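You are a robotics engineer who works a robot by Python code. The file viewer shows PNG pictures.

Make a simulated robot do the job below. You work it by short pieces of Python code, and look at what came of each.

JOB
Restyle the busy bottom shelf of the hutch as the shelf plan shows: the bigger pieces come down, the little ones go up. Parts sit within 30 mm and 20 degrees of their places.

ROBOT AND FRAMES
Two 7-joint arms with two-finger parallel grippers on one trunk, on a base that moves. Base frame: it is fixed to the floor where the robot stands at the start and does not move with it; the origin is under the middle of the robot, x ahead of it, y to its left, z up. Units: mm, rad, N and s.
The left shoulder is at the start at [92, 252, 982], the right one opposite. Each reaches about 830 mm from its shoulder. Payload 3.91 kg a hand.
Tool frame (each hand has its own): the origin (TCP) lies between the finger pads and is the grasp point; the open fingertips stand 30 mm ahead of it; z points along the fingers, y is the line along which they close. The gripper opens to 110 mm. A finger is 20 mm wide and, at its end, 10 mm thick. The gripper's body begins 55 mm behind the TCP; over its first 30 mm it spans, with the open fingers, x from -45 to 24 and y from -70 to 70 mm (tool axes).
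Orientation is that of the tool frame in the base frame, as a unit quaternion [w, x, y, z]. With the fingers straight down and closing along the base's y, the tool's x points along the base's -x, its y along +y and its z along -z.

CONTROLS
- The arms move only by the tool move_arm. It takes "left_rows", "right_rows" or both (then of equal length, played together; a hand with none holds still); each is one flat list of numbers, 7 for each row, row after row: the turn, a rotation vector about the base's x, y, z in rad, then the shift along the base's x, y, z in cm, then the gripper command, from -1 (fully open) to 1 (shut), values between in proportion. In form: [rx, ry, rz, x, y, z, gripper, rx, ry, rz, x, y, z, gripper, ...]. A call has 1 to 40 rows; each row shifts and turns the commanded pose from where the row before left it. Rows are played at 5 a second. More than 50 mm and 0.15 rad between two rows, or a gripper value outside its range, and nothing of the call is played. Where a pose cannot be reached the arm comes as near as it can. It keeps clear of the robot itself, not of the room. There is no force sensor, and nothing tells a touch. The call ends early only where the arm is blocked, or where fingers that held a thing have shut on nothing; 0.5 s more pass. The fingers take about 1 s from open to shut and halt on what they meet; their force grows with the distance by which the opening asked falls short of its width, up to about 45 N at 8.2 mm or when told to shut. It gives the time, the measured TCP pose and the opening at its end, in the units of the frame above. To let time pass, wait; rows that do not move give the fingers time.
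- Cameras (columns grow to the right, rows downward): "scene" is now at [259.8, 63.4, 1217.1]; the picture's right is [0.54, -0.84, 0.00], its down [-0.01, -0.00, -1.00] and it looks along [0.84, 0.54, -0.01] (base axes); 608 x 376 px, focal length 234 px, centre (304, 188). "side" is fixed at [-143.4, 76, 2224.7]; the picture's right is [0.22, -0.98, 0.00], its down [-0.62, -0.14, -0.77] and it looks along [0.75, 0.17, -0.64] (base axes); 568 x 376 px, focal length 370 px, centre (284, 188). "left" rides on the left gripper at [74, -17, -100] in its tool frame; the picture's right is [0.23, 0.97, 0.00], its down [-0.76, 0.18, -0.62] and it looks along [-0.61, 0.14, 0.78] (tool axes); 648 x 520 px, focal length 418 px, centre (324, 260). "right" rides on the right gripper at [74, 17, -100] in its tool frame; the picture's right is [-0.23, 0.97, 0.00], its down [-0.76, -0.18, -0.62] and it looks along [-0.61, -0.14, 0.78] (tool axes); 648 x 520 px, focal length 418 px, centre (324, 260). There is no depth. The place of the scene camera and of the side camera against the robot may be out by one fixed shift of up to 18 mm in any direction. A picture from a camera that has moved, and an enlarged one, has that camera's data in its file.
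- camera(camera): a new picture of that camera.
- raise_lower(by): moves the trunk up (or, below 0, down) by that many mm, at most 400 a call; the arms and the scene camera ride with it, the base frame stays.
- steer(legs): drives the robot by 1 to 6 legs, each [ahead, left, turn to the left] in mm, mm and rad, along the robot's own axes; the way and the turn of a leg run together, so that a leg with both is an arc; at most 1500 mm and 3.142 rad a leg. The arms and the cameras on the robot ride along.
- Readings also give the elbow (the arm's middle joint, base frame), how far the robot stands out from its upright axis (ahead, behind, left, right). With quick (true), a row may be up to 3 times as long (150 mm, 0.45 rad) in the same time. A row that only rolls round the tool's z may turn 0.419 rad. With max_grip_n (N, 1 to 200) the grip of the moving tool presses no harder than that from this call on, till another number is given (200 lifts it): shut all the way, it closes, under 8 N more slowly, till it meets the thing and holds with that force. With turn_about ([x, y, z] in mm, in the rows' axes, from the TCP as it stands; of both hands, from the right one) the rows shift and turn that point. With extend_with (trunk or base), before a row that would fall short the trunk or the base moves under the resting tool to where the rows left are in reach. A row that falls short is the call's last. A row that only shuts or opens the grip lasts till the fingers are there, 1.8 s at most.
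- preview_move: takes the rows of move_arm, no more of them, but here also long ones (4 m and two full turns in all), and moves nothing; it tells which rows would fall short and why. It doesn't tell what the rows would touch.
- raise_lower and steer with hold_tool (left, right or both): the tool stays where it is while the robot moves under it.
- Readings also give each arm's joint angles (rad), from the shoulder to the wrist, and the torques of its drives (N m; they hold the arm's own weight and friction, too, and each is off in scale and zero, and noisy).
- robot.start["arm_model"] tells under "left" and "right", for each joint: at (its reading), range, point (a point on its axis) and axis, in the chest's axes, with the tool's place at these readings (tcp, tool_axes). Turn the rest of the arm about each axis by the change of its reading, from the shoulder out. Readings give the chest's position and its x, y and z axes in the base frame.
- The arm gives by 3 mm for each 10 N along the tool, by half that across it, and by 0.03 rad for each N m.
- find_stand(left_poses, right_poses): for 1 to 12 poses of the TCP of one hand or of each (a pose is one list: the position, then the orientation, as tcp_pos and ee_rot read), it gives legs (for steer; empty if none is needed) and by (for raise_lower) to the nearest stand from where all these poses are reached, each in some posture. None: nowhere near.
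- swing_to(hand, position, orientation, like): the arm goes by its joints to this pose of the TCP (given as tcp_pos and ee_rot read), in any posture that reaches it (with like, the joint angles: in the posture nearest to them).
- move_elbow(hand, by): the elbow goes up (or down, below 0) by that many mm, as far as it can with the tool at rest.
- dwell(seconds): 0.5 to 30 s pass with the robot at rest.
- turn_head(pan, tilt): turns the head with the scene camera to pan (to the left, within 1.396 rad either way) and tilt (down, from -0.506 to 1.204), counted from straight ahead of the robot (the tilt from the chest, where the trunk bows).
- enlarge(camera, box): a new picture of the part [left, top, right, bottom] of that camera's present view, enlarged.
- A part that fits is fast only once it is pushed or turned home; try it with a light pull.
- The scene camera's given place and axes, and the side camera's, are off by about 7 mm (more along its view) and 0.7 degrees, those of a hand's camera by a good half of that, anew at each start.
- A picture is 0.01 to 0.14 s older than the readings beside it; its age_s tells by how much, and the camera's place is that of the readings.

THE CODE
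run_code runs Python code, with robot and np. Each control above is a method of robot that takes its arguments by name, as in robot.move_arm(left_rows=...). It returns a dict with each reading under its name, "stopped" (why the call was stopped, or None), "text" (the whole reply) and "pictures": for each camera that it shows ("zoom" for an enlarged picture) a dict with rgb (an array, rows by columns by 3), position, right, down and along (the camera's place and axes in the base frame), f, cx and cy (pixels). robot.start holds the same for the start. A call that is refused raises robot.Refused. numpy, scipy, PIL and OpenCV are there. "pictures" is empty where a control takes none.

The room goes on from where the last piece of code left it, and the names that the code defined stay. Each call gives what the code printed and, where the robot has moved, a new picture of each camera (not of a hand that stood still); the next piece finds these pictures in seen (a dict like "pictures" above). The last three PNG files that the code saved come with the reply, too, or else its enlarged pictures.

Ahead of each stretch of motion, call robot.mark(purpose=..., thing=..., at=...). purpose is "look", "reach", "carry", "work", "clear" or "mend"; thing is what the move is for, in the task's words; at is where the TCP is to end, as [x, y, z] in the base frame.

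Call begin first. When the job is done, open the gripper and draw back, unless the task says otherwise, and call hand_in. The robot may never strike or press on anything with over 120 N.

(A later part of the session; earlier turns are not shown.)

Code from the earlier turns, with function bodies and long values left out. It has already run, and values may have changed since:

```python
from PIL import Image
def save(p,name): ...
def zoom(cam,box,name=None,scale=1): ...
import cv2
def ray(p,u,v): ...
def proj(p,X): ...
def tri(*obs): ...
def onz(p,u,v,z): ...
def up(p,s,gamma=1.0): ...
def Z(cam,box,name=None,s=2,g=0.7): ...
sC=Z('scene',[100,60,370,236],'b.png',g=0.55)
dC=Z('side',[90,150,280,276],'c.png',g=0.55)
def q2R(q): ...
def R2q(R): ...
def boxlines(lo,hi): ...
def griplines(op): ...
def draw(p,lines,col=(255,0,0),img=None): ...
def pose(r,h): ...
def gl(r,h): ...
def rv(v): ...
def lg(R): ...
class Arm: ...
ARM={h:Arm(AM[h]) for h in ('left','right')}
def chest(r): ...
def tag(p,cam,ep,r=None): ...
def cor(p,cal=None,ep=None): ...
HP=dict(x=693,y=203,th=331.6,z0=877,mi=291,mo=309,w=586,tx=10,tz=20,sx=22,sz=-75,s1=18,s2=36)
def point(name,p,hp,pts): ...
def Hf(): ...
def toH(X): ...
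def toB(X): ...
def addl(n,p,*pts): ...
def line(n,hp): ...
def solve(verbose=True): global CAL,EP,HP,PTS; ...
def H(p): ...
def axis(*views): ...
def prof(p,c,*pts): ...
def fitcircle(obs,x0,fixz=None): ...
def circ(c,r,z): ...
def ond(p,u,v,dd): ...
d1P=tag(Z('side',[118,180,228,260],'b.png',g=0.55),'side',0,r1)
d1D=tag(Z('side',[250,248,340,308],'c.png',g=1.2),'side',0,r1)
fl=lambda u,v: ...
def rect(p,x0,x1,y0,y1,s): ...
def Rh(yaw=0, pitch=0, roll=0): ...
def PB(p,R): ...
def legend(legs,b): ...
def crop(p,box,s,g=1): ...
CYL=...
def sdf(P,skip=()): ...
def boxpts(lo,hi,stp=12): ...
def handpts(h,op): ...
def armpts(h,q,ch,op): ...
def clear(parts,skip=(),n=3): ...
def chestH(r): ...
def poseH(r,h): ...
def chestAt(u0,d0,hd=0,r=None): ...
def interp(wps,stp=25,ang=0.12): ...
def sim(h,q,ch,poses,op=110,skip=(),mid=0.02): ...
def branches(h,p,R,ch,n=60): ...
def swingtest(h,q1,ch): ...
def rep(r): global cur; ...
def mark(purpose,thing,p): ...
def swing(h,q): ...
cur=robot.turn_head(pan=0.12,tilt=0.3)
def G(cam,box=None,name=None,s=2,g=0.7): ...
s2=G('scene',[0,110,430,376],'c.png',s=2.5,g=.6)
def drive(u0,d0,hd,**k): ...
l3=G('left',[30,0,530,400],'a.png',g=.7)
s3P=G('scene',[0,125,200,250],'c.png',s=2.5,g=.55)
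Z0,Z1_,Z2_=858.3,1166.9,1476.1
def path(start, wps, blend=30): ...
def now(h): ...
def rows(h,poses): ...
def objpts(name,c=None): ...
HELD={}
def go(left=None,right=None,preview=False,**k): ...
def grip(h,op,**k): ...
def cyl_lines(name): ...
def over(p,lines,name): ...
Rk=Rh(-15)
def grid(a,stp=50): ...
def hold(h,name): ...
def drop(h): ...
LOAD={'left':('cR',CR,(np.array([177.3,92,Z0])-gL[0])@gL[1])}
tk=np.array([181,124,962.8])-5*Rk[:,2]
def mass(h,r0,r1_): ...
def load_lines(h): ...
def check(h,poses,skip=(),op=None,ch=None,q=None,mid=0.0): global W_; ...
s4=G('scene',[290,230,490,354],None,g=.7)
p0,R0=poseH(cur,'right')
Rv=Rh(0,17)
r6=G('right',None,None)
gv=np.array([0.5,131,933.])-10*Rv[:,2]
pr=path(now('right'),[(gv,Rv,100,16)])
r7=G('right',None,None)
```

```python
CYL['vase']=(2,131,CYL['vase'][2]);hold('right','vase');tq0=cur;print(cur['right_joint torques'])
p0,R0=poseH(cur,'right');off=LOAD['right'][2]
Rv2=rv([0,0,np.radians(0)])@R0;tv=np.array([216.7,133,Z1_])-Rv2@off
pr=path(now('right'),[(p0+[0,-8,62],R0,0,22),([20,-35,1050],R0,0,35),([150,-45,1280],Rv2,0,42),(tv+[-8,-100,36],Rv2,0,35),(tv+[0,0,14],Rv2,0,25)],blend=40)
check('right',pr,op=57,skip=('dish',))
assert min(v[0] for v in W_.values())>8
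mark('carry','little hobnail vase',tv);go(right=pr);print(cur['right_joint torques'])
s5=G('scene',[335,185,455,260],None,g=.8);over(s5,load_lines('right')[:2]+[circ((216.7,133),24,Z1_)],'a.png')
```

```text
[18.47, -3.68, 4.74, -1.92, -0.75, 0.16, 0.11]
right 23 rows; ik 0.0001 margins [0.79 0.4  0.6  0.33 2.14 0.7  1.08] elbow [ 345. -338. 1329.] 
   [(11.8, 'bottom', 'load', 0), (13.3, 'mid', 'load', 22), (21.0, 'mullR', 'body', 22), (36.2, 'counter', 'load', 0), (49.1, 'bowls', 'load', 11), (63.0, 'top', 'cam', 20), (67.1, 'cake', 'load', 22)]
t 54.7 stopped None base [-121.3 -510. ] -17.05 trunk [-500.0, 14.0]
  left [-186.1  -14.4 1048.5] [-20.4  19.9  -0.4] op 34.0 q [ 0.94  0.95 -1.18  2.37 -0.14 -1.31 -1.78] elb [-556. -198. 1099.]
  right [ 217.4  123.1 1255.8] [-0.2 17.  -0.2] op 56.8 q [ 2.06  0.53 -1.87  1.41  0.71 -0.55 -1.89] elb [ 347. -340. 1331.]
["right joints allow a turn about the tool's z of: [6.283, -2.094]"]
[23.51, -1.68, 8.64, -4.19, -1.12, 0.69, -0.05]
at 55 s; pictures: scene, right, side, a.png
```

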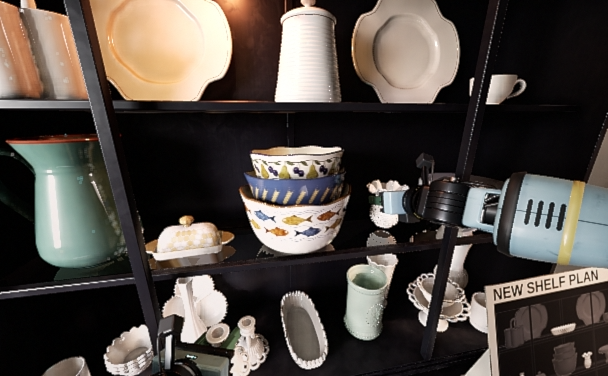

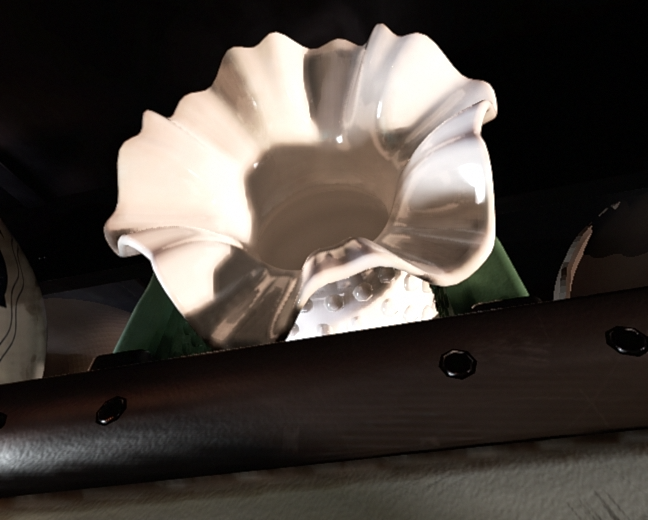

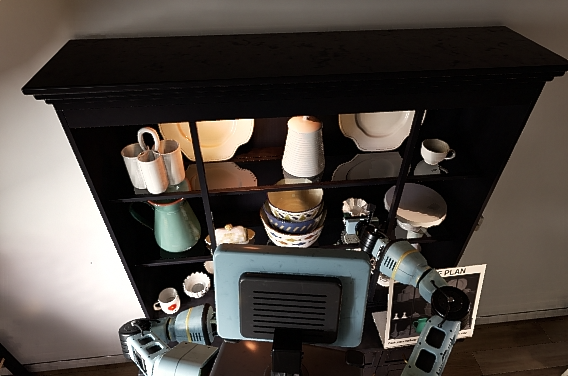

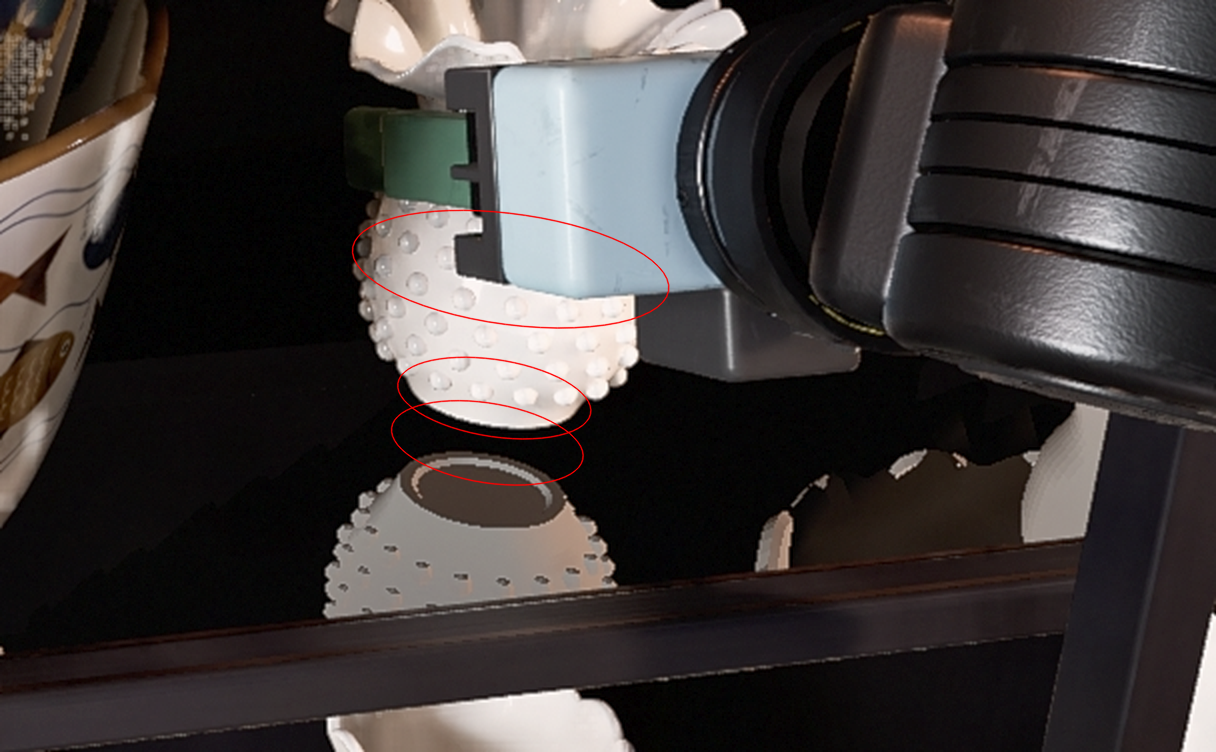

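```python
def T(p,h):
    q=H(p);t,R=poseH(p['r'],h);q['position']=(q['position']-t)@R
    for k in('right','down','along'):q[k]=q[k]@R
    return q
d5=G('side',[325,190,400,260],'b.png',g=.6)
p0,R0=poseH(cur,'right')
go(right=path(now('right'),[(p0+[0,0,-15.5],R0,0,6)]));print(cur['right_joint torques'])
s6=G('scene',[335,185,455,260],'a.png',g=.8)
sDish=G('scene',[245,280,385,376],'c.png',g=1.0)
```

```text
t 55.6 stopped None base [-121.3 -510. ] -17.05 trunk [-500.0, 14.0]
  left [-186.   -14.4 1048.5] [-20.4  19.9  -0.4] op 34.0 q [ 0.94  0.95 -1.18  2.37 -0.14 -1.31 -1.78] elb [-556. -198. 1099.]
  right [ 215.8  122.9 1241.9] [-0.1 17.  -0.3] op 56.8 q [ 2.03  0.54 -1.86  1.42  0.65 -0.56 -1.86] elb [ 349. -338. 1321.]
["right joints allow a turn about the tool's z of: [6.109, -2.094]"]
[22.86, -1.66, 7.94, -3.94, -1.19, 0.65, -0.04]
at 56 s; pictures: scene, right, side, b.png, a.png, c.png
```

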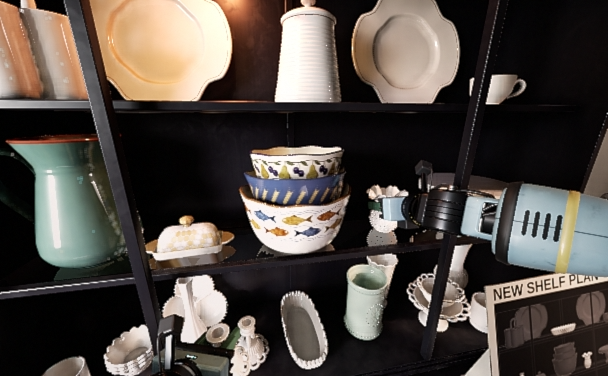

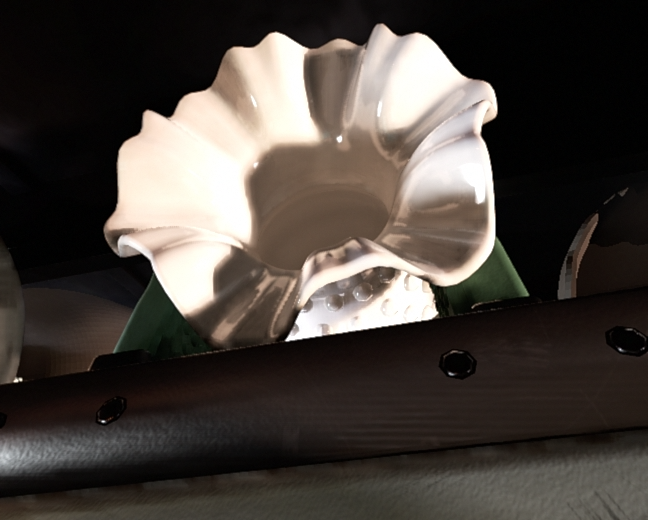

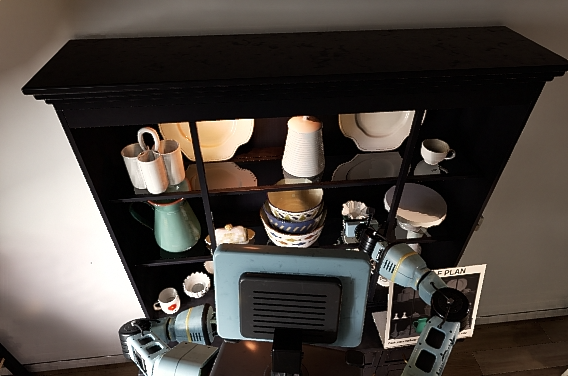

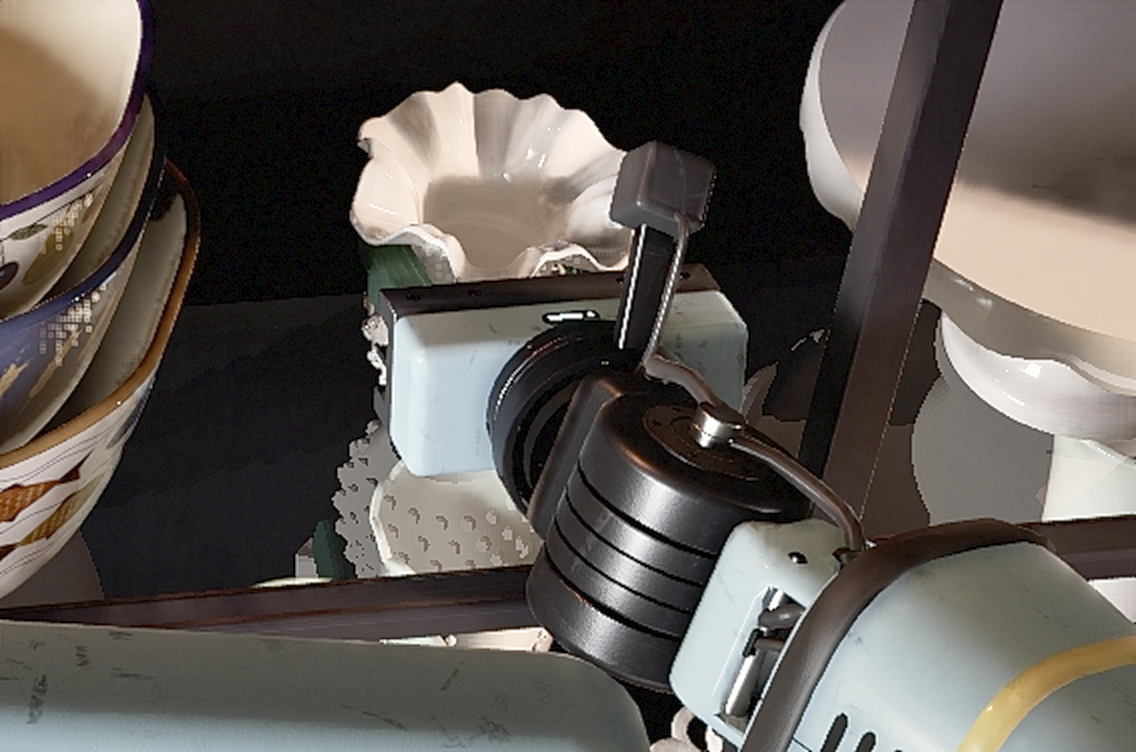

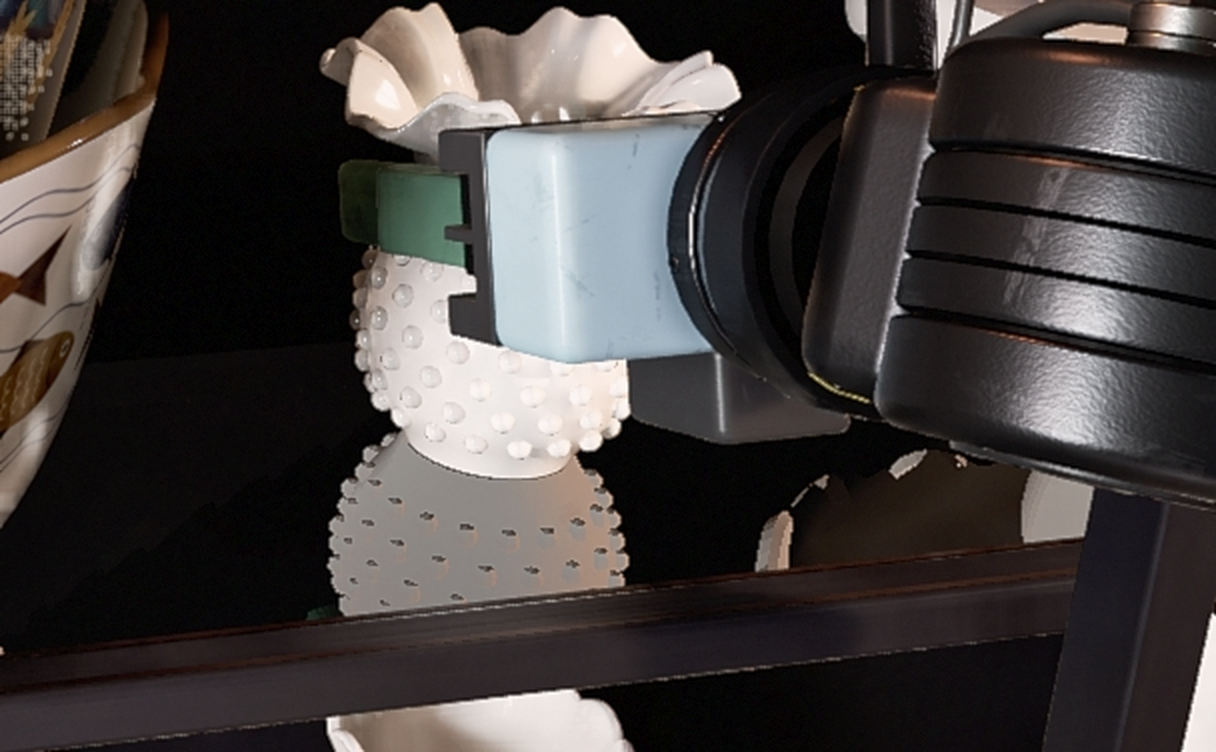

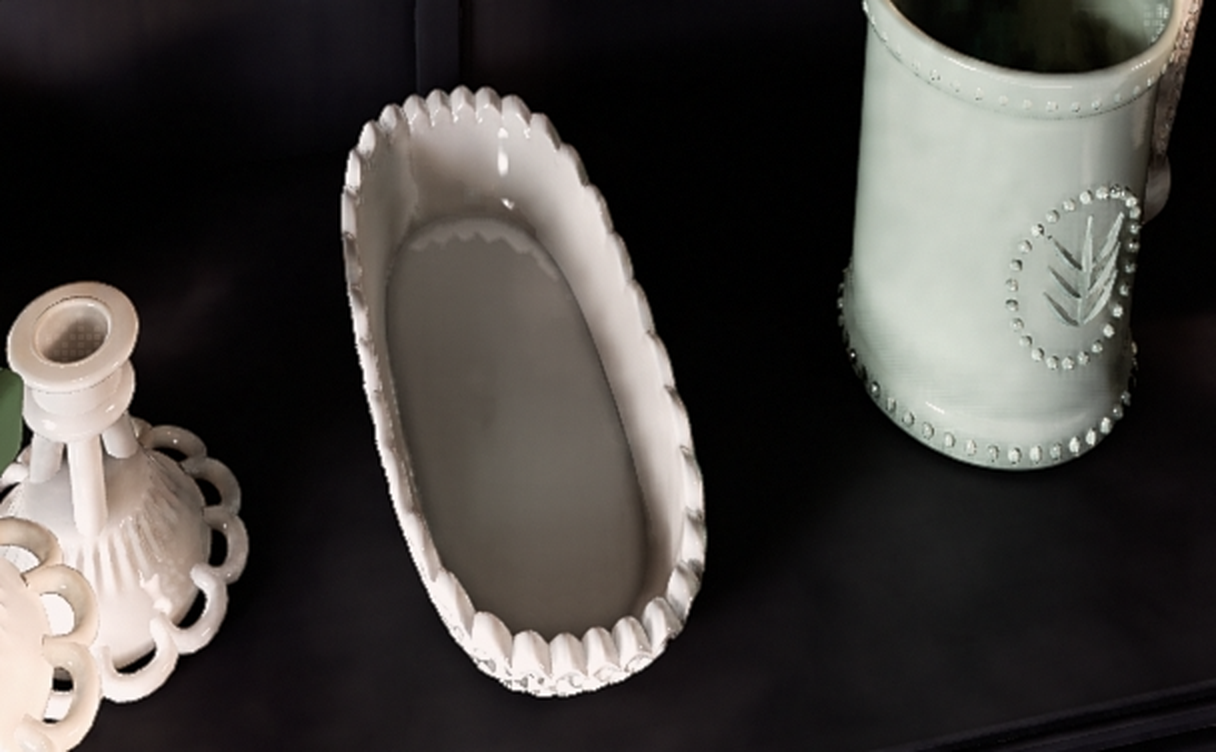

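```python
SC=(-252,-512,0)
def baseH(r=None):
    b=(cur if r is None else r)['robot x, y, heading'];p=toH([b[0],b[1],0]);return (p[0],p[1],np.degrees(b[2]-HP['th']/1000))
def ride(p,R,a,b):
    Q=rv([0,0,np.radians(b[2]-a[2])]);return Q@(np.array(p,float)-[a[0],a[1],0])+[b[0],b[1],0],Q@R
mark('clear','little hobnail vase',[210,10,1280]);grip('right',92);drop('right')
p0,R0=poseH(cur,'right');pe,Re=ride([-290,-95,1358],Rh(22),SC,baseH());print(pe)
pr=path(now('right'),[(p0-50*R0[:,2],R0,92,20),(p0-105*R0[:,2]+[-4,0,0],R0,92,30),([165,-50,1310],Rh(0,10),105,40),(pe,Re,110,42)],blend=35)
check('right',pr)
assert min(v[0] for k,v in W_.items() if k!='vase')>10
if go(right=pr):
    mark('reach','green pitcher',[-443,143,1360])
    drive(*SC,hold_tool='left')
    cur=robot.turn_head(pan=0.2,tilt=0.3)
s7=G('scene',[150,115,430,288],'a.png',s=2.5,g=.55)
```

```text
t 56.4 stopped None base [-121.3 -510. ] -17.05 trunk [-500.0, 14.0]
  left [-186.1  -14.6 1048.4] [-20.4  19.9  -0.4] op 34.0 q [ 0.94  0.95 -1.18  2.37 -0.14 -1.31 -1.78] elb [-556. -198. 1099.]
  right [ 215.9  123.1 1241.7] [-0.1 17.  -0.3] op 91.8 q [ 2.03  0.54 -1.86  1.42  0.65 -0.55 -1.86] elb [ 346. -334. 1323.]
["right joints allow a turn about the tool's z of: [6.109, -2.094]"]
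vase at [ 215.6  132.5 1165.9]
[ -35.294 -100.141 1358.   ]
right 15 rows; ik 0.0 margins [0.71 0.74 0.71 0.25 2.22 0.55 1.15] elbow [ 284. -325. 1403.] 
   [(-1.8, 'vase', 'finger', 0), (15.5, 'mullR', 'finger', 2), (47.5, 'bowls', 'finger', 0), (50.5, 'mid', 'body', 0), (58.8, 'cake', 'finger', 0), (76.4, 'top', 'cam', 1), (88.5, 'card4', 'body', 3)]
t 60.3 stopped None base [-121.3 -510. ] -17.05 trunk [-500.0, 14.0]
  left [-186.1  -14.6 1048.6] [-20.4  19.9  -0.4] op 34.0 q [ 0.94  0.95 -1.18  2.37 -0.14 -1.3  -1.78] elb [-556. -196. 1100.]
  right [ -33.  -100.5 1354.4] [5.  0.3 0.1] op 107.8 q [ 2.25  0.35 -1.62  2.25  0.43 -1.46 -1.38] elb [ 289. -324. 1401.]
["right joints allow a turn about the tool's z of: [3.84, -2.269]"]
t 63.7 stopped None base [-254.3 -511.6] -0.84 trunk [-500.0, 14.0]
  left [-182.3  -13.9 1050. ] [-20.7  19.9  -0.1] op 34.0 q [ 1.13  0.22 -1.34  1.87 -0.12 -1.29 -1.94] elb [-543. -221. 1062.]
  right [-284.6  -91.4 1355.3] [21.6  0.3  0.2] op 107.8 q [ 2.25  0.35 -1.61  2.24  0.43 -1.46 -1.38] elb [  83. -217. 1401.]
at 65 s; pictures: scene, right, left, side, a.png
```

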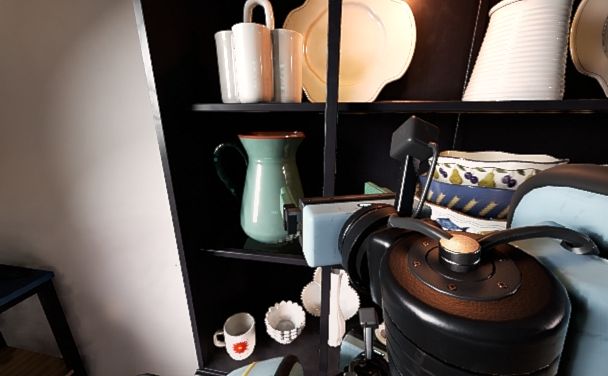

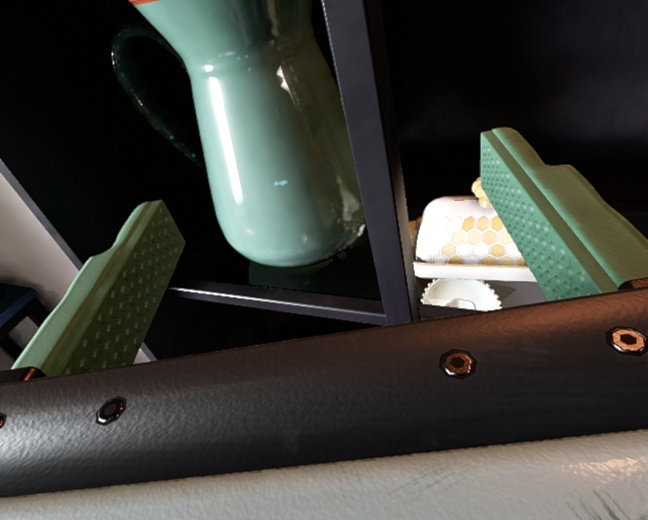

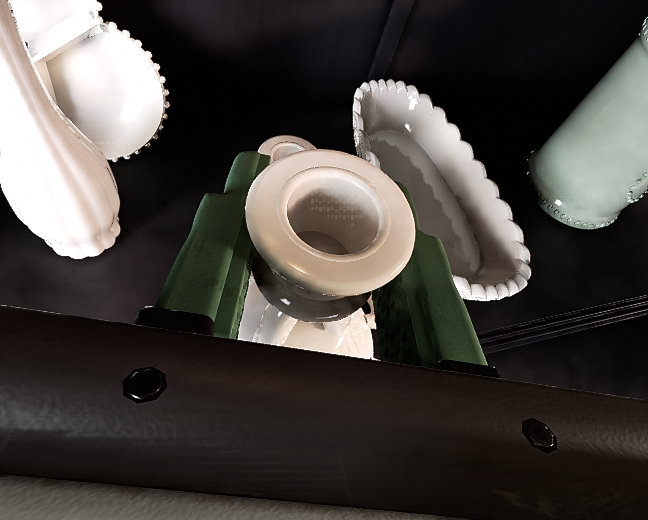

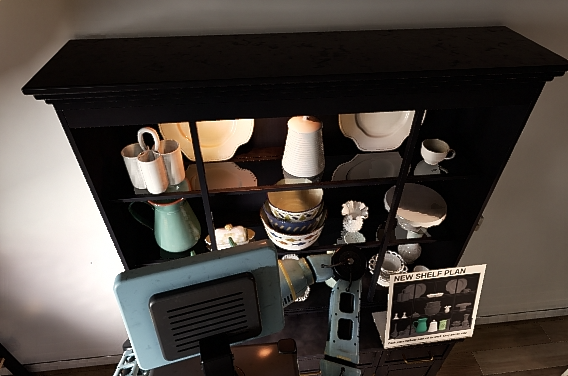

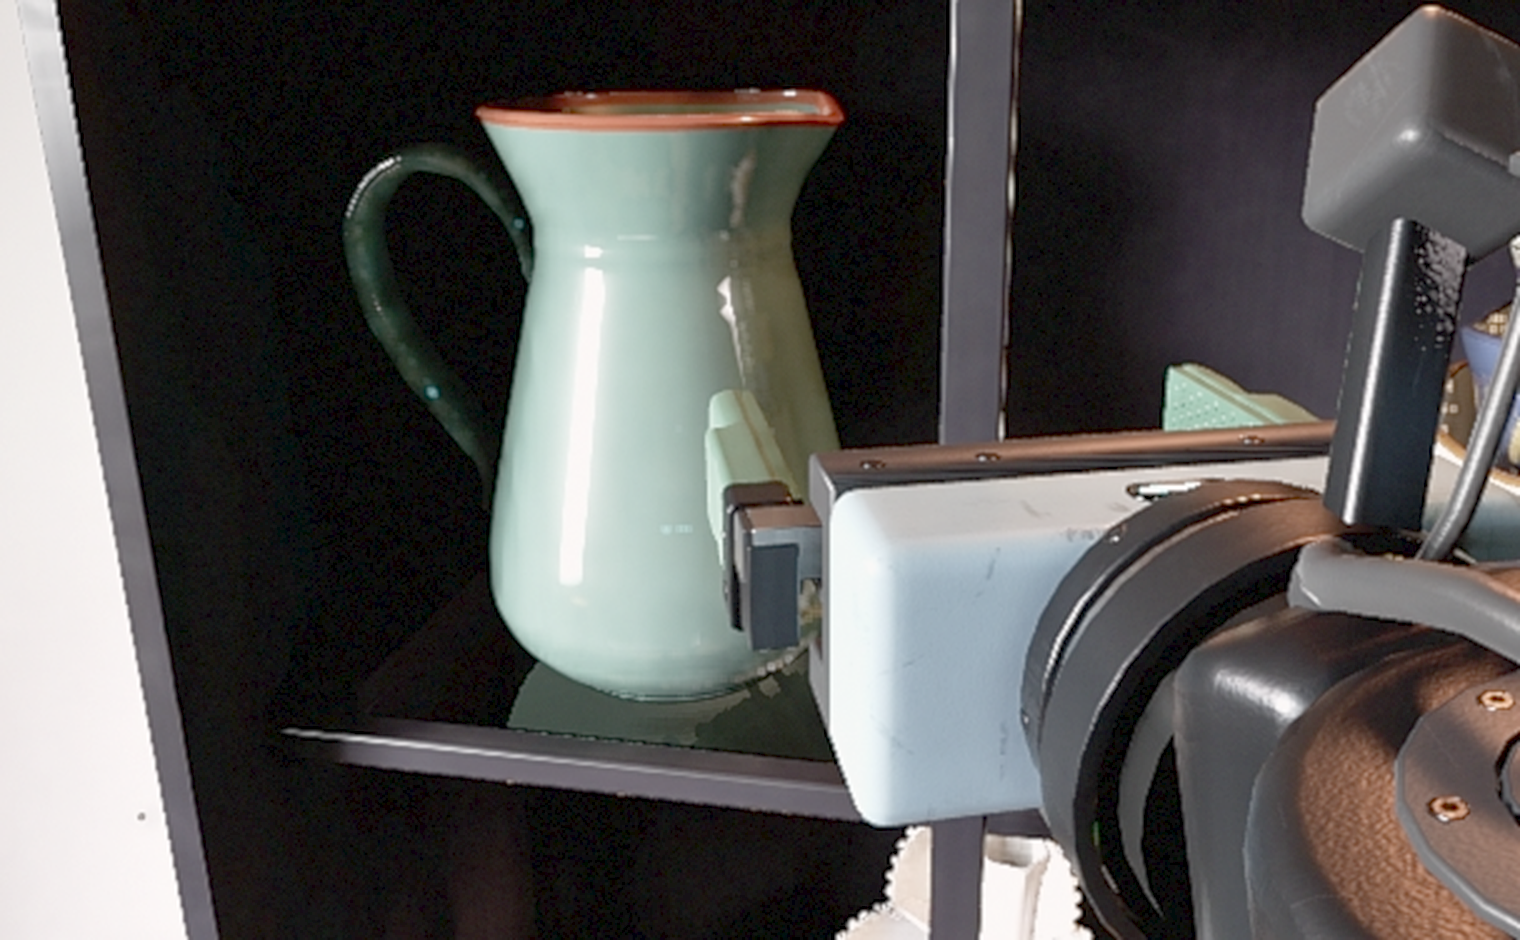

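```python
s8=G('scene',[208,122,318,190],'a.png',s=2.5,g=.45)
r8=G('right',[95,0,375,225],'b.png',s=2,g=.4)
d8=G('side',[122,190,202,243],'c.png',s=2.5,g=.4)
PLAN=G('side',[383,260,493,352],None,s=2,g=1)
```

```text
at 65 s; pictures: a.png, b.png, c.png
```

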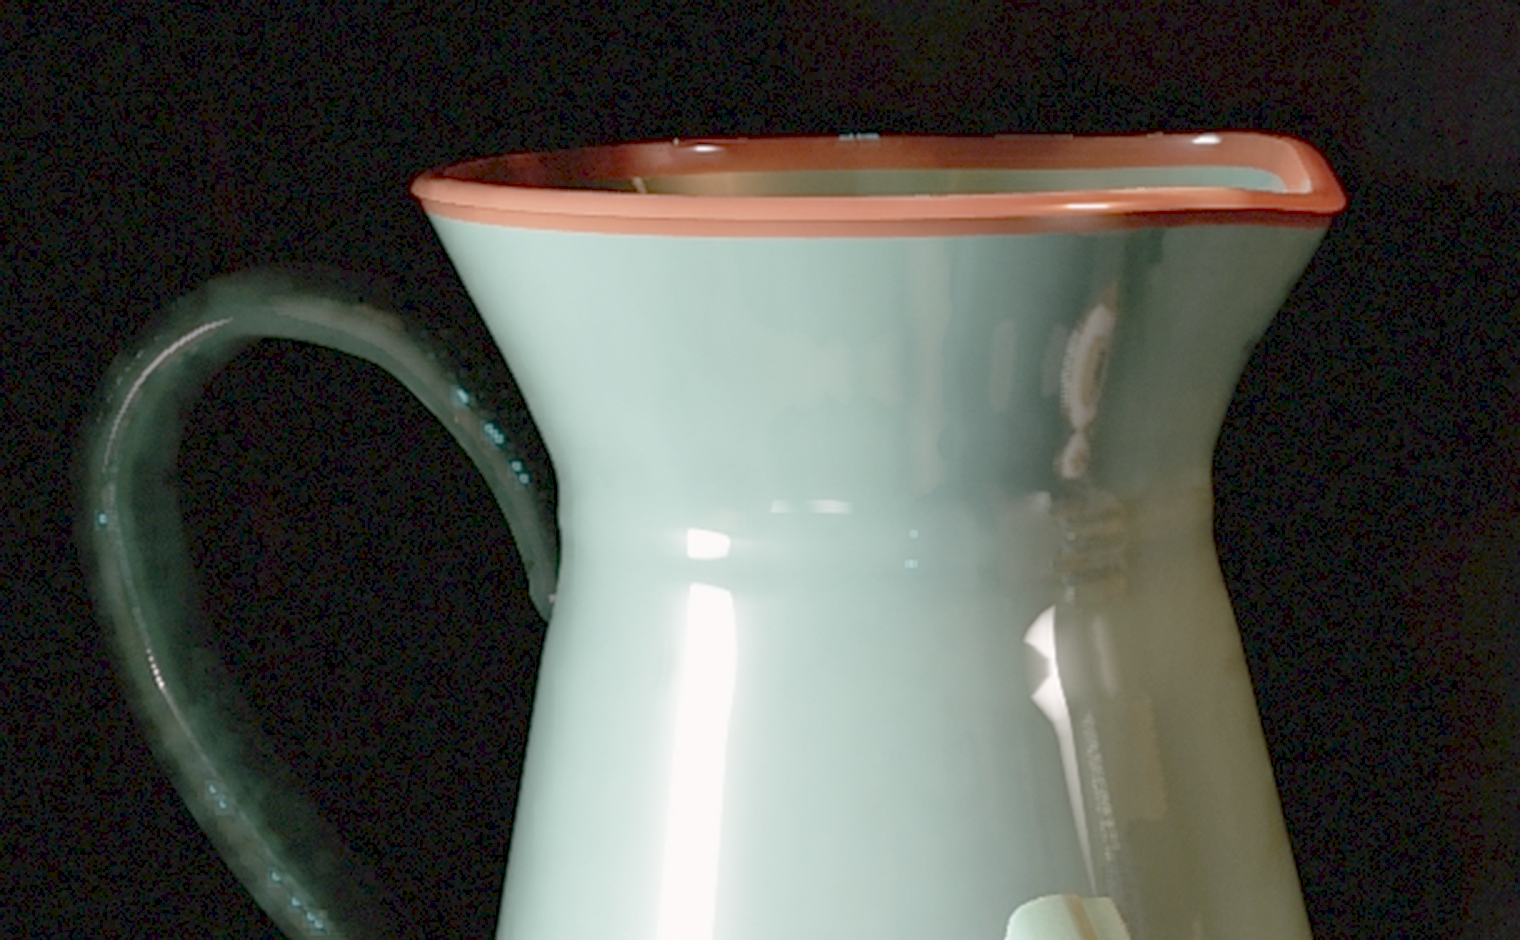

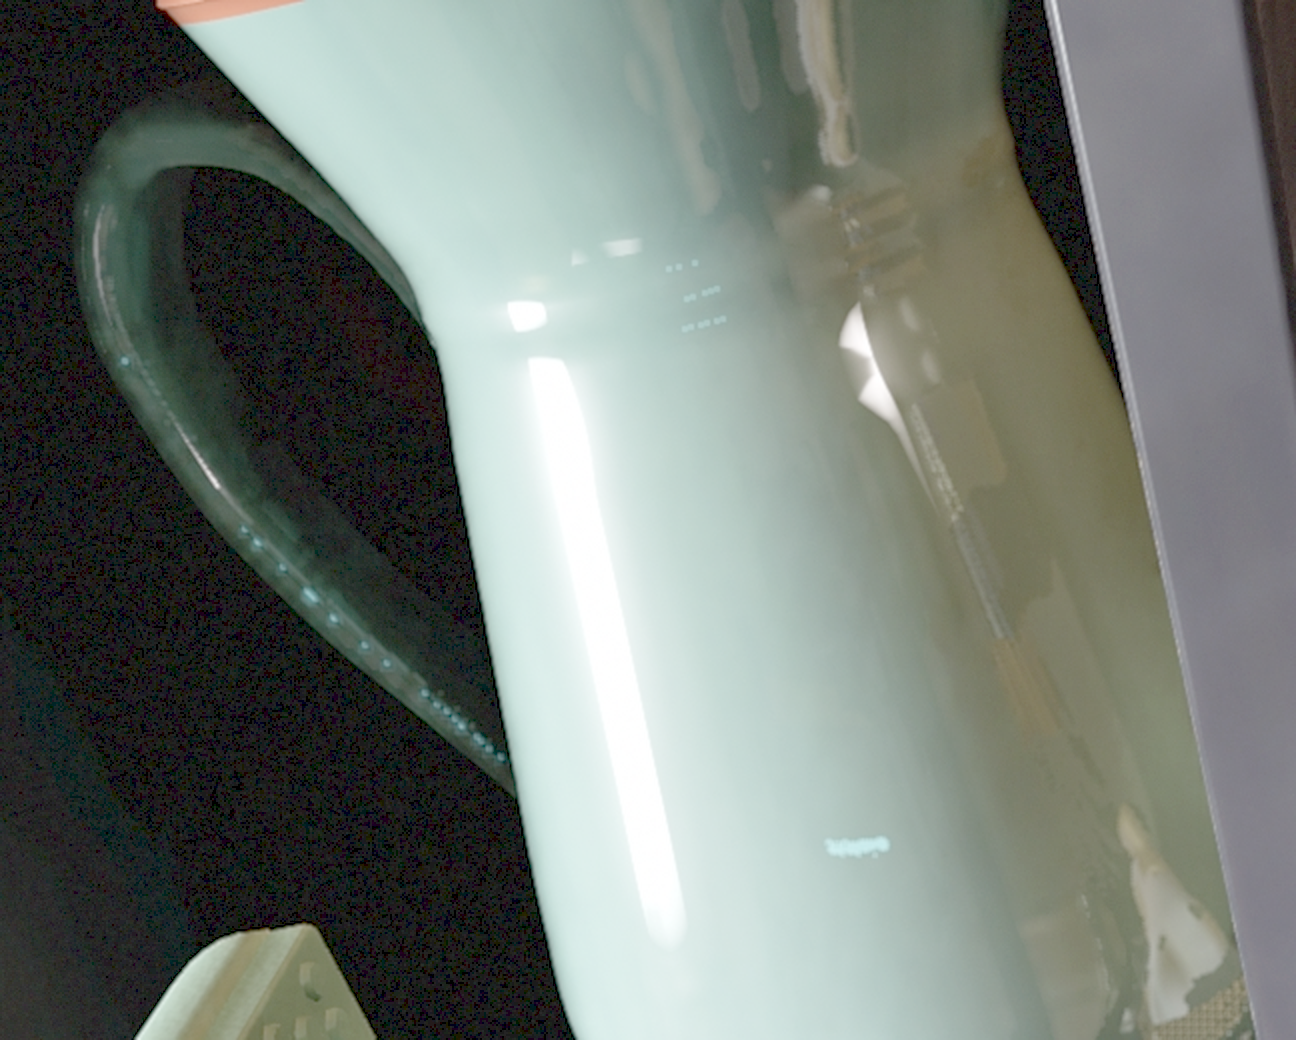

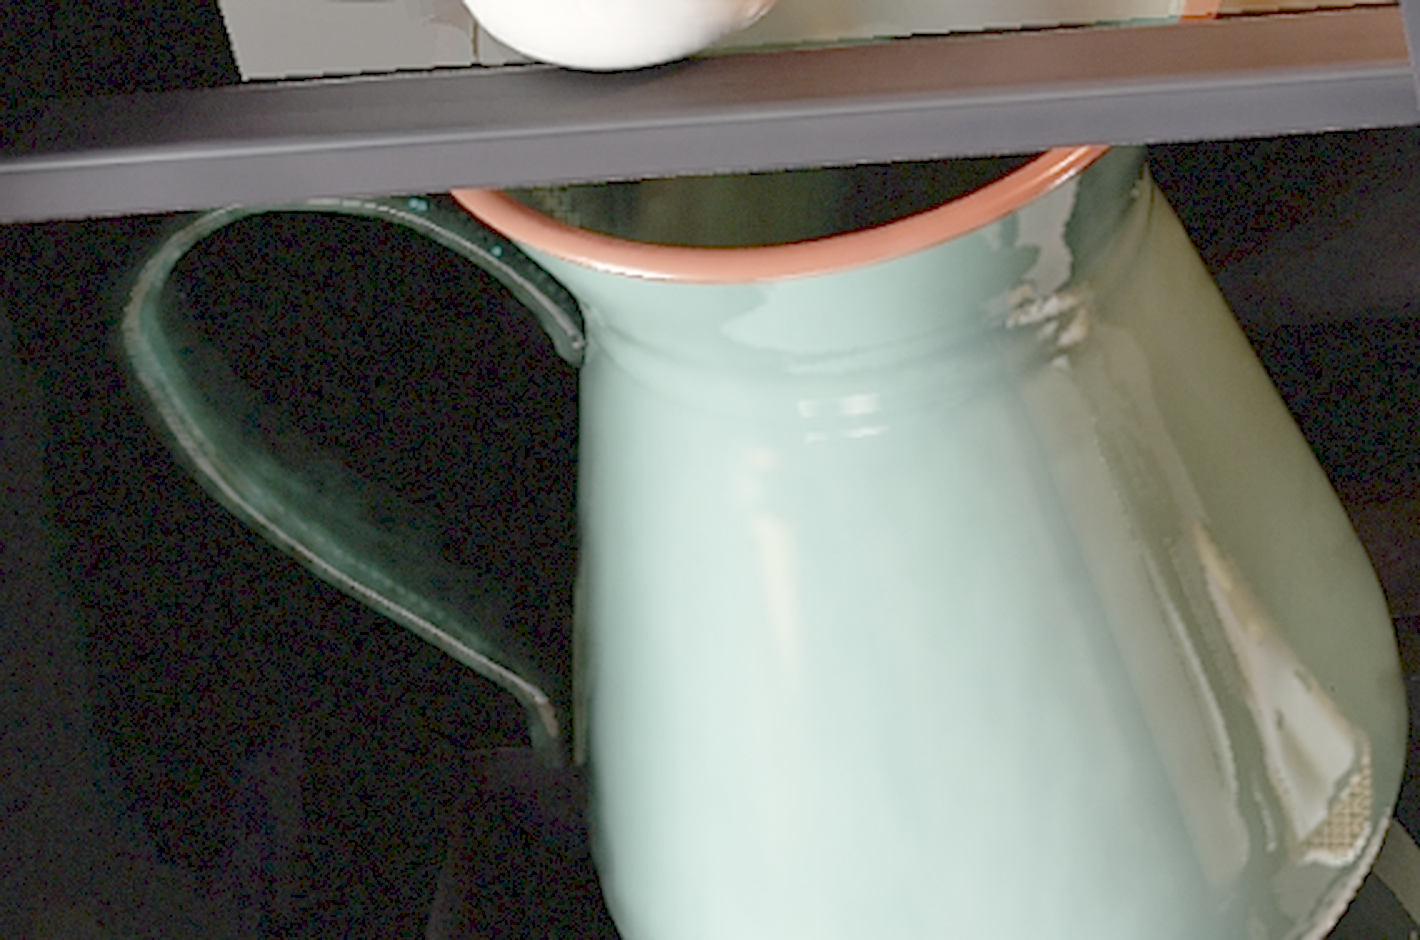

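```python
def edge(p,v,u0,side,g,w=22):
    a=cv2.GaussianBlur(((p['rgb'][v-6:v+7]/255.)**(1/g)).mean(2),(0,0),1.0)[3:10].mean(0)[u0-w:u0+w+1]
    if side>0:a=a[::-1]
    d=np.diff(a);i=np.argmax(d);lo=max(0,i-4);dd=np.clip(d[lo:i+5],0,None)**2;x=(np.arange(lo,lo+len(dd))@dd)/dd.sum()+1
    return (u0-w+x if side<0 else u0+w+1-x),v+.5
def outline(p,pts,side,g,stp=20):
    pts=np.array(pts);return [edge(p,v,int(np.interp(v,pts[:,1],pts[:,0])),side,g) for v in range(pts[0,1],pts[-1,1],stp)]
c=(-443,143)
EL=outline(s8,[(440,240),(520,385),(556,470),(560,560),(532,720),(500,920)],-1,.45);ER=outline(s8,[(1318,240),(1245,370),(1213,470),(1214,540),(1262,720),(1308,920)],1,.45)
FL=outline(r8,[(205,50),(350,205),(412,285),(440,360),(480,590),(520,810),(570,1020)],-1,.4);FR=outline(r8,[(1005,20),(1003,100),(1020,175),(1105,355)],1,.4)
zs=np.arange(1335,1395,5)
def rz(p,E,c):
    a=prof(p,c,*E)[::-1];return np.interp(zs,a[:,1],a[:,0])
print(zs)
for p,a,b in((s8,EL,ER),(r8,FL,FR)):
    l,r_=rz(p,a,c),rz(p,b,c);print('dia',(r_-l).round(1),'\n off',((r_+l)/2).round(1),H(p)['position'])
print('spout',tri((H(s8),1346,203),(H(s3P),916,75),(H(d1P),735,75)),tri((H(s8),1346,203),(H(d1P),735,75)))
print('upper joint',tri((H(s8),549,618),(H(d8),576,365)))
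print('handle outer front edge',tri((H(s8),100,480),(H(r8),103,270),(H(d8),133,320)))
print('back corner',tri((H(s8),1270,135),(H(dC),578,165)))
for p,u,v in[(s8,82,500),(s8,175,500),(r8,75,240),(r8,182,250),(sC,304,322),(s2,30,160),(d8,116,320)]:print(prof(p,c,(u,v)),np.degrees(np.arctan2(-ray(H(p),u,v)[1][0],ray(H(p),u,v)[1][1])).round(1))
print('mull',ond(s7,950,50,0),ond(r8,1047,10,0),ond(r8,1255,1030,0),'wall',ond(s7,120,440,0))
```

```text
[1335 1340 1345 1350 1355 1360 1365 1370 1375 1380 1385 1390]
dia [117.2 114.6 112.5 109.2 108.  108.  107.7 109.7 113.3 117.  120.7 127.1] 
 off [ 0.3  0.3 -0.1  0.2  0.2  0.2  0.2  0.2  0.1  0.2  0.   1. ] [-273.813 -373.755 1452.214]
dia [117.1 114.4 111.5 109.  107.4 107.6 107.1 108.6 111.3 115.4 117.4 119.7] 
 off [ 1.2  1.2  1.2  1.2  1.2  1.3  1.2  0.9  0.4  0.6 -0.4 -1.6] [-231.718 -176.305 1423.11 ]
spout (array([-365.597,  158.942, 1411.235]), [3.4, 7.3, 4.0]) (array([-368.069,  157.503, 1408.707]), [0.4, 0.4])
upper joint (array([-500.317,  132.444, 1339.821]), [0.1, 0.1])
handle outer front edge (array([-575.235,  126.807, 1366.871]), [5.0, 6.6, 1.7])
back corner (array([-387.546,  206.182, 1416.397]), [2.4, 2.4])
[[-126.2 1367.8]] 31.6
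[[-112.7 1366.5]] 30.1
[[ -98.8 1387.4]] 48.5
[[ -84.6 1381.2]] 46.3
[[-111.3 1338.2]] 43.9
[[-118.1 1368.7]] 38.5
[[-131.6 1396.3]] 23.2
mull [-309.118    0.    1441.021] [-308.902    0.    1399.665] [-308.919    0.    1292.571] wall [-600.595    0.    1305.892]
at 65 s; pictures: none, as the robot has not moved
```

```python
print('box',tri((T(s5,'right'),860,365),(T(s4,'right'),643,648)),tri((T(s5,'right'),580,298),(T(d5,'right'),412,476)))
pc=np.array([-442.3,144.])
CYL['pitcher']=(pc[0],pc[1],[(Z1_,52),(1180,69),(1195,79),(1210,82.5),(1230,81),(1276,72),(1335,58.6),(1350,54.6),(1355,53.9),(1365,53.7),(1370,54.6),(1380,58.2),(1390,63),(1413,74),(1418,74)])
HB=[(57,1340),(58,1355),(66,1375),(82,1393),(104,1399),(125,1392),(140,1375),(144.5,1355),(140,1330),(125,1305),(105,1280),(86,1255),(84,1232)]
def handle_pts(c,zb=Z1_,yaw=2):
    P=np.array([[-r_,t,z-Z1_] for r_,z in HB for t in(-12,0,12)]+[[56,62,249],[77,14,243],[70,40,246]]);return P@rv([0,0,np.radians(yaw)]).T+[c[0],c[1],zb]
Rp=Rh(24);ap=np.r_[pc,1360.5]
pr=path(now('right'),[([-395,-75,1360.5],Rp,110,32),(ap-125*Rp[:,2]-22*Rp[:,1],Rp,110,25),(ap-85*Rp[:,2]-8*Rp[:,1],Rp,110,18),(ap-58*Rp[:,2],Rp,110,12)],blend=30)
pl=path(now('left'),[([-225,-95,1020],Rh(-12,20),0,30),([-370,-95,990],Rh(3,20),0,35),([-420,-65,990],Rh(6,20),0,30)],blend=35)
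check('right',pr);check('left',pl,op=34);go(left=pl,right=pr,preview=True)
```

```text
box (array([-57.904,  58.19 , -58.349]), [14.5, 14.5]) (array([-24.321, -53.364, -99.459]), [1.6, 1.6])
right 15 rows; ik 0.0 margins [0.72 0.33 0.87 0.29 2.43 0.55 1.47] elbow [ -51. -189. 1360.] 
   [(7.9, 'pitcher', 'finger', 14), (9.3, 'mullL', 'finger', 10), (25.6, 'top', 'cam', 14), (39.2, 'caddy', 'cam', 14), (69.9, 'butter', 'body', 14), (105.3, 'wallL', 'finger', 14), (123.8, 'back', 'finger', 14)]
left 13 rows; ik 0.0 margins [1.84 0.62 1.14 0.25 2.43 0.36 1.07] elbow [-702. -311. 1046.] 
   [(43.6, 'mullL', 'load', 6), (51.2, 'bottom', 'load', 12), (56.6, 'cL', 'load', 0), (73.6, 'mug', 'load', 12), (75.5, 'counter', 'load', 10), (93.8, 'mid', 'load', 0), (98.3, 'cups', 'load', 12)]
every row is in reach
at 65 s; pictures: scene, side
```

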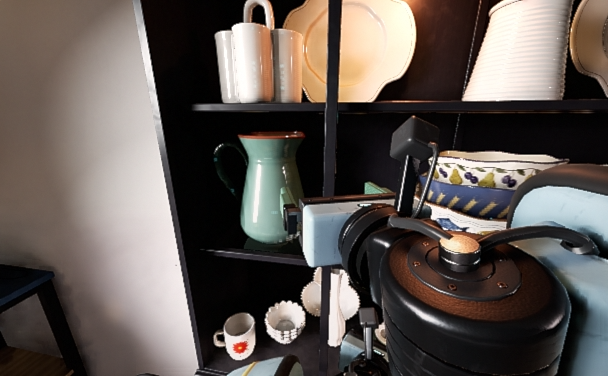

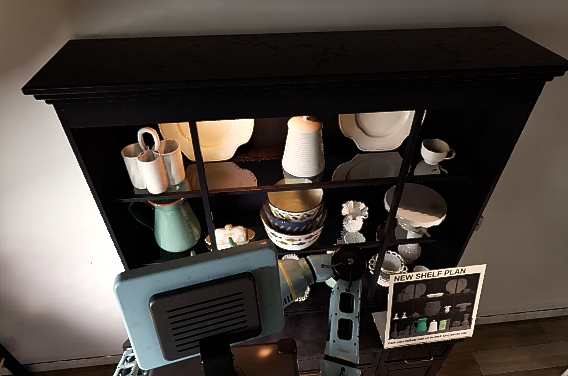

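```python
def cambox(h,a=13,z0=-26,z1=0):
    s=1 if h=='right' else -1
    M=np.array([[-.228*s,.974,0],[-.761,-.178*s,-.624],[-.607,-.142*s,.782]]).T
    return [l@M.T+[74,17*s,-100] for l in boxlines([-a,-a,z0],[a,a,z1])]
Ls=cambox('right')+boxlines([-24,-53,-102],[24,53,-58])+boxlines([-45,15,-102],[0,68,-58])
s9=G('scene',[270,100,570,286],None,g=.5)
Image.fromarray(draw(T(s9,'right'),Ls)).save('a.png')
a=draw(T(d5,'right'),Ls);b=draw(T(s5,'right'),Ls);Image.fromarray(np.hstack([a[:,300:950],b[:,350:1000]])).save('b.png')
Image.fromarray(draw(T(crop(s4,[280,320,720,752],2),'right'),Ls)).save('c.png')
```

```text
at 65 s; pictures: a.png, b.png, c.png
```

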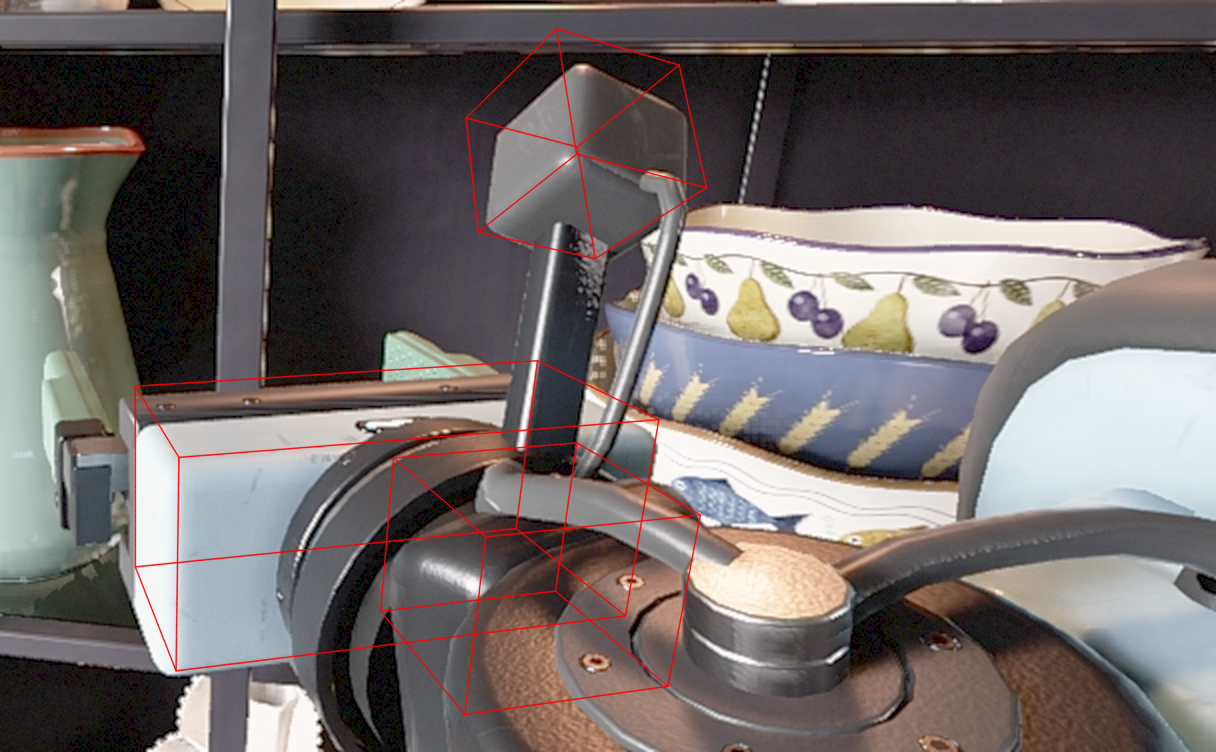

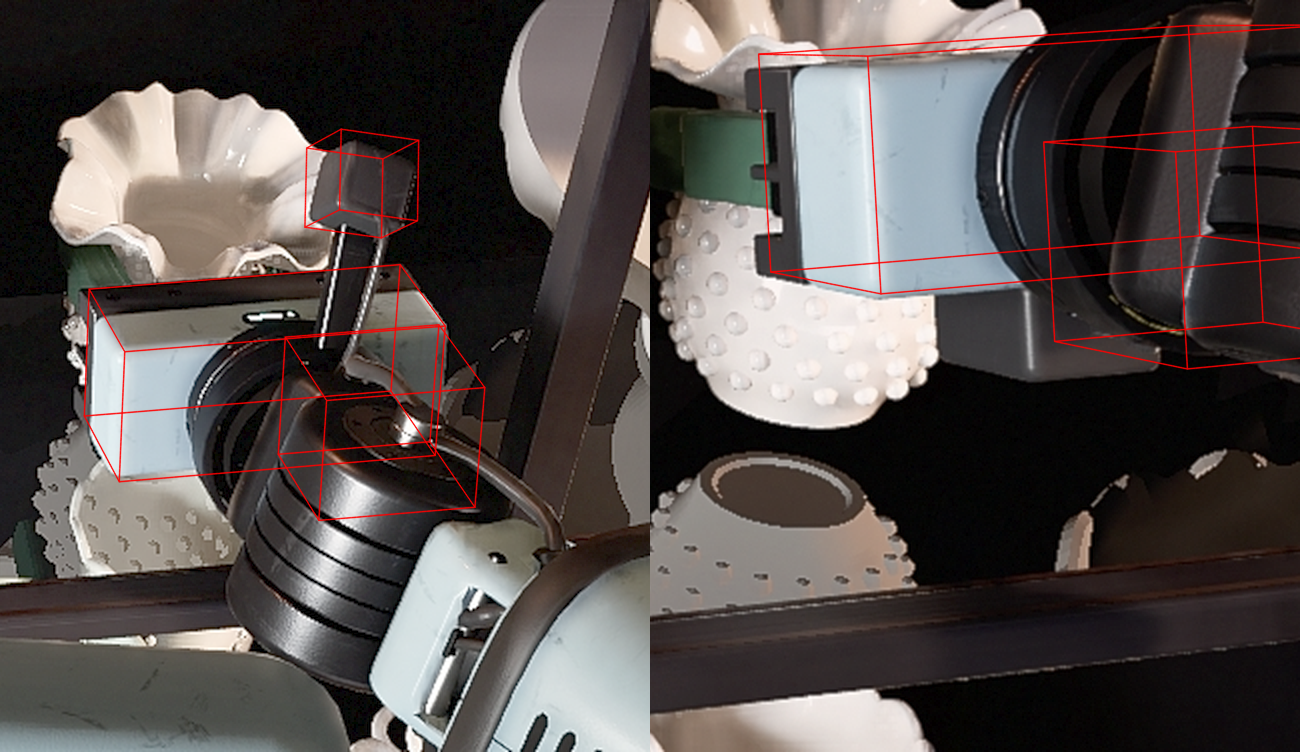

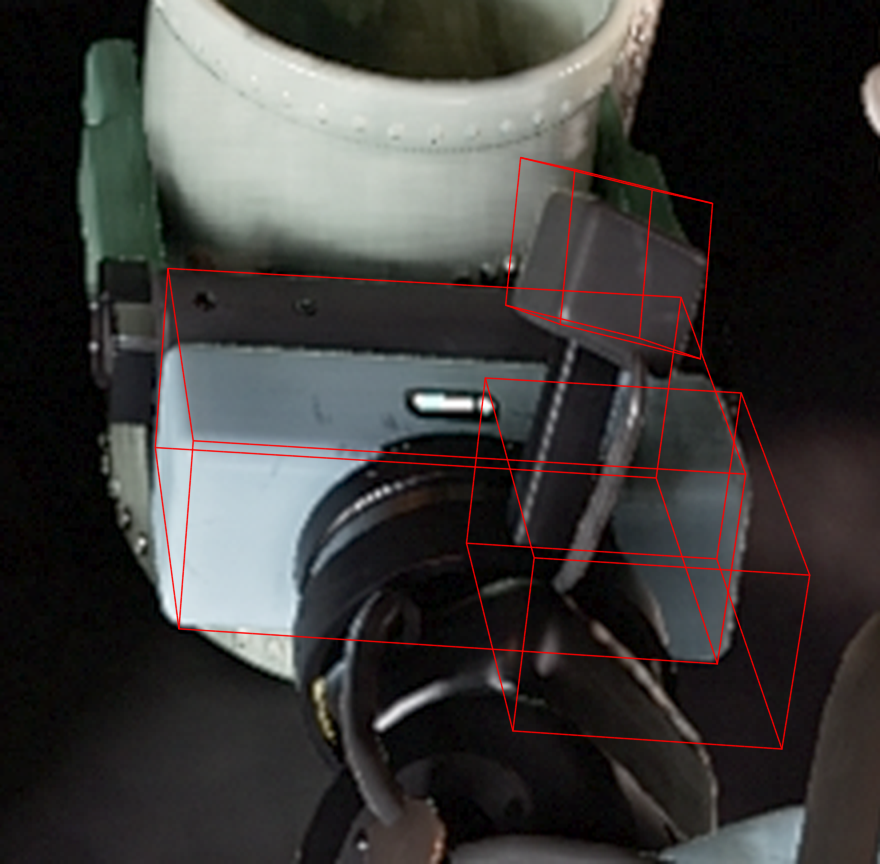

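```python
def handpts(h,op):
    o=op/2;parts={}
    parts['finger']=(np.vstack([boxpts([-10,o,3],[10,o+10,30]),boxpts([-10,-o-10,3],[10,-o,30]),boxpts([-11,o,-70],[11,o+15,3]),boxpts([-11,-o-15,-70],[11,-o,3])]),0)
    parts['body']=(np.vstack([boxpts([-24,-55,-102],[24,55,-55]),boxpts([-45,-22,-102],[-24,22,-56])]),0)
    parts['flange']=(np.vstack([circ((0,0),38,z)[::4] for z in(-105,-125,-150)]),0)
    parts['cam']=(np.vstack([np.linspace(l[0],l[1],5) for l in cambox(h,12.5,-25,0)]),0)
    return parts
pr=path(now('right'),[([-400,-75,1360.5],Rp,110,32),(ap-125*Rp[:,2]-26*Rp[:,1],Rp,110,25),(ap-88*Rp[:,2]-12*Rp[:,1],Rp,110,18),(ap-56*Rp[:,2],Rp,110,12)],blend=30)
check('right',pr)
mark('reach','green pitcher',ap-20*Rp[:,2]);go(left=pl,right=pr)
r9=G('right',[60,0,590,425],'a.png',s=2,g=.5)
```

```text
right 15 rows; ik 0.0 margins [0.72 0.33 0.87 0.29 2.43 0.55 1.47] elbow [ -53. -189. 1359.] 
   [(5.2, 'pitcher', 'finger', 14), (13.9, 'mullL', 'finger', 9), (30.5, 'top', 'cam', 14), (47.7, 'caddy', 'cam', 14), (78.5, 'butter', 'body', 14), (102.9, 'wallL', 'finger', 14), (118.3, 'back', 'finger', 14)]
t 68.2 stopped None base [-254.5 -511.6] -0.84 trunk [-500.0, 14.0]
  left [-421.3  -65.6  991.3] [ 5.9 19.9  0.1] op 34.0 q [ 0.88  0.72 -1.32  2.25 -0.37 -1.55 -1.69] elb [-703. -314. 1045.]
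  right [-421.1   92.9 1360.1] [23.8  0.1  0.2] op 107.8 q [ 2.11 -0.08 -1.69  1.27  0.36 -0.89 -1.53] elb [ -55. -190. 1357.]
["left joints allow a turn about the tool's z of: [2.269, -3.665]", "right joints allow a turn about the tool's z of: [2.618, -1.222]"]
at 68 s; pictures: scene, right, left, side, a.png
```

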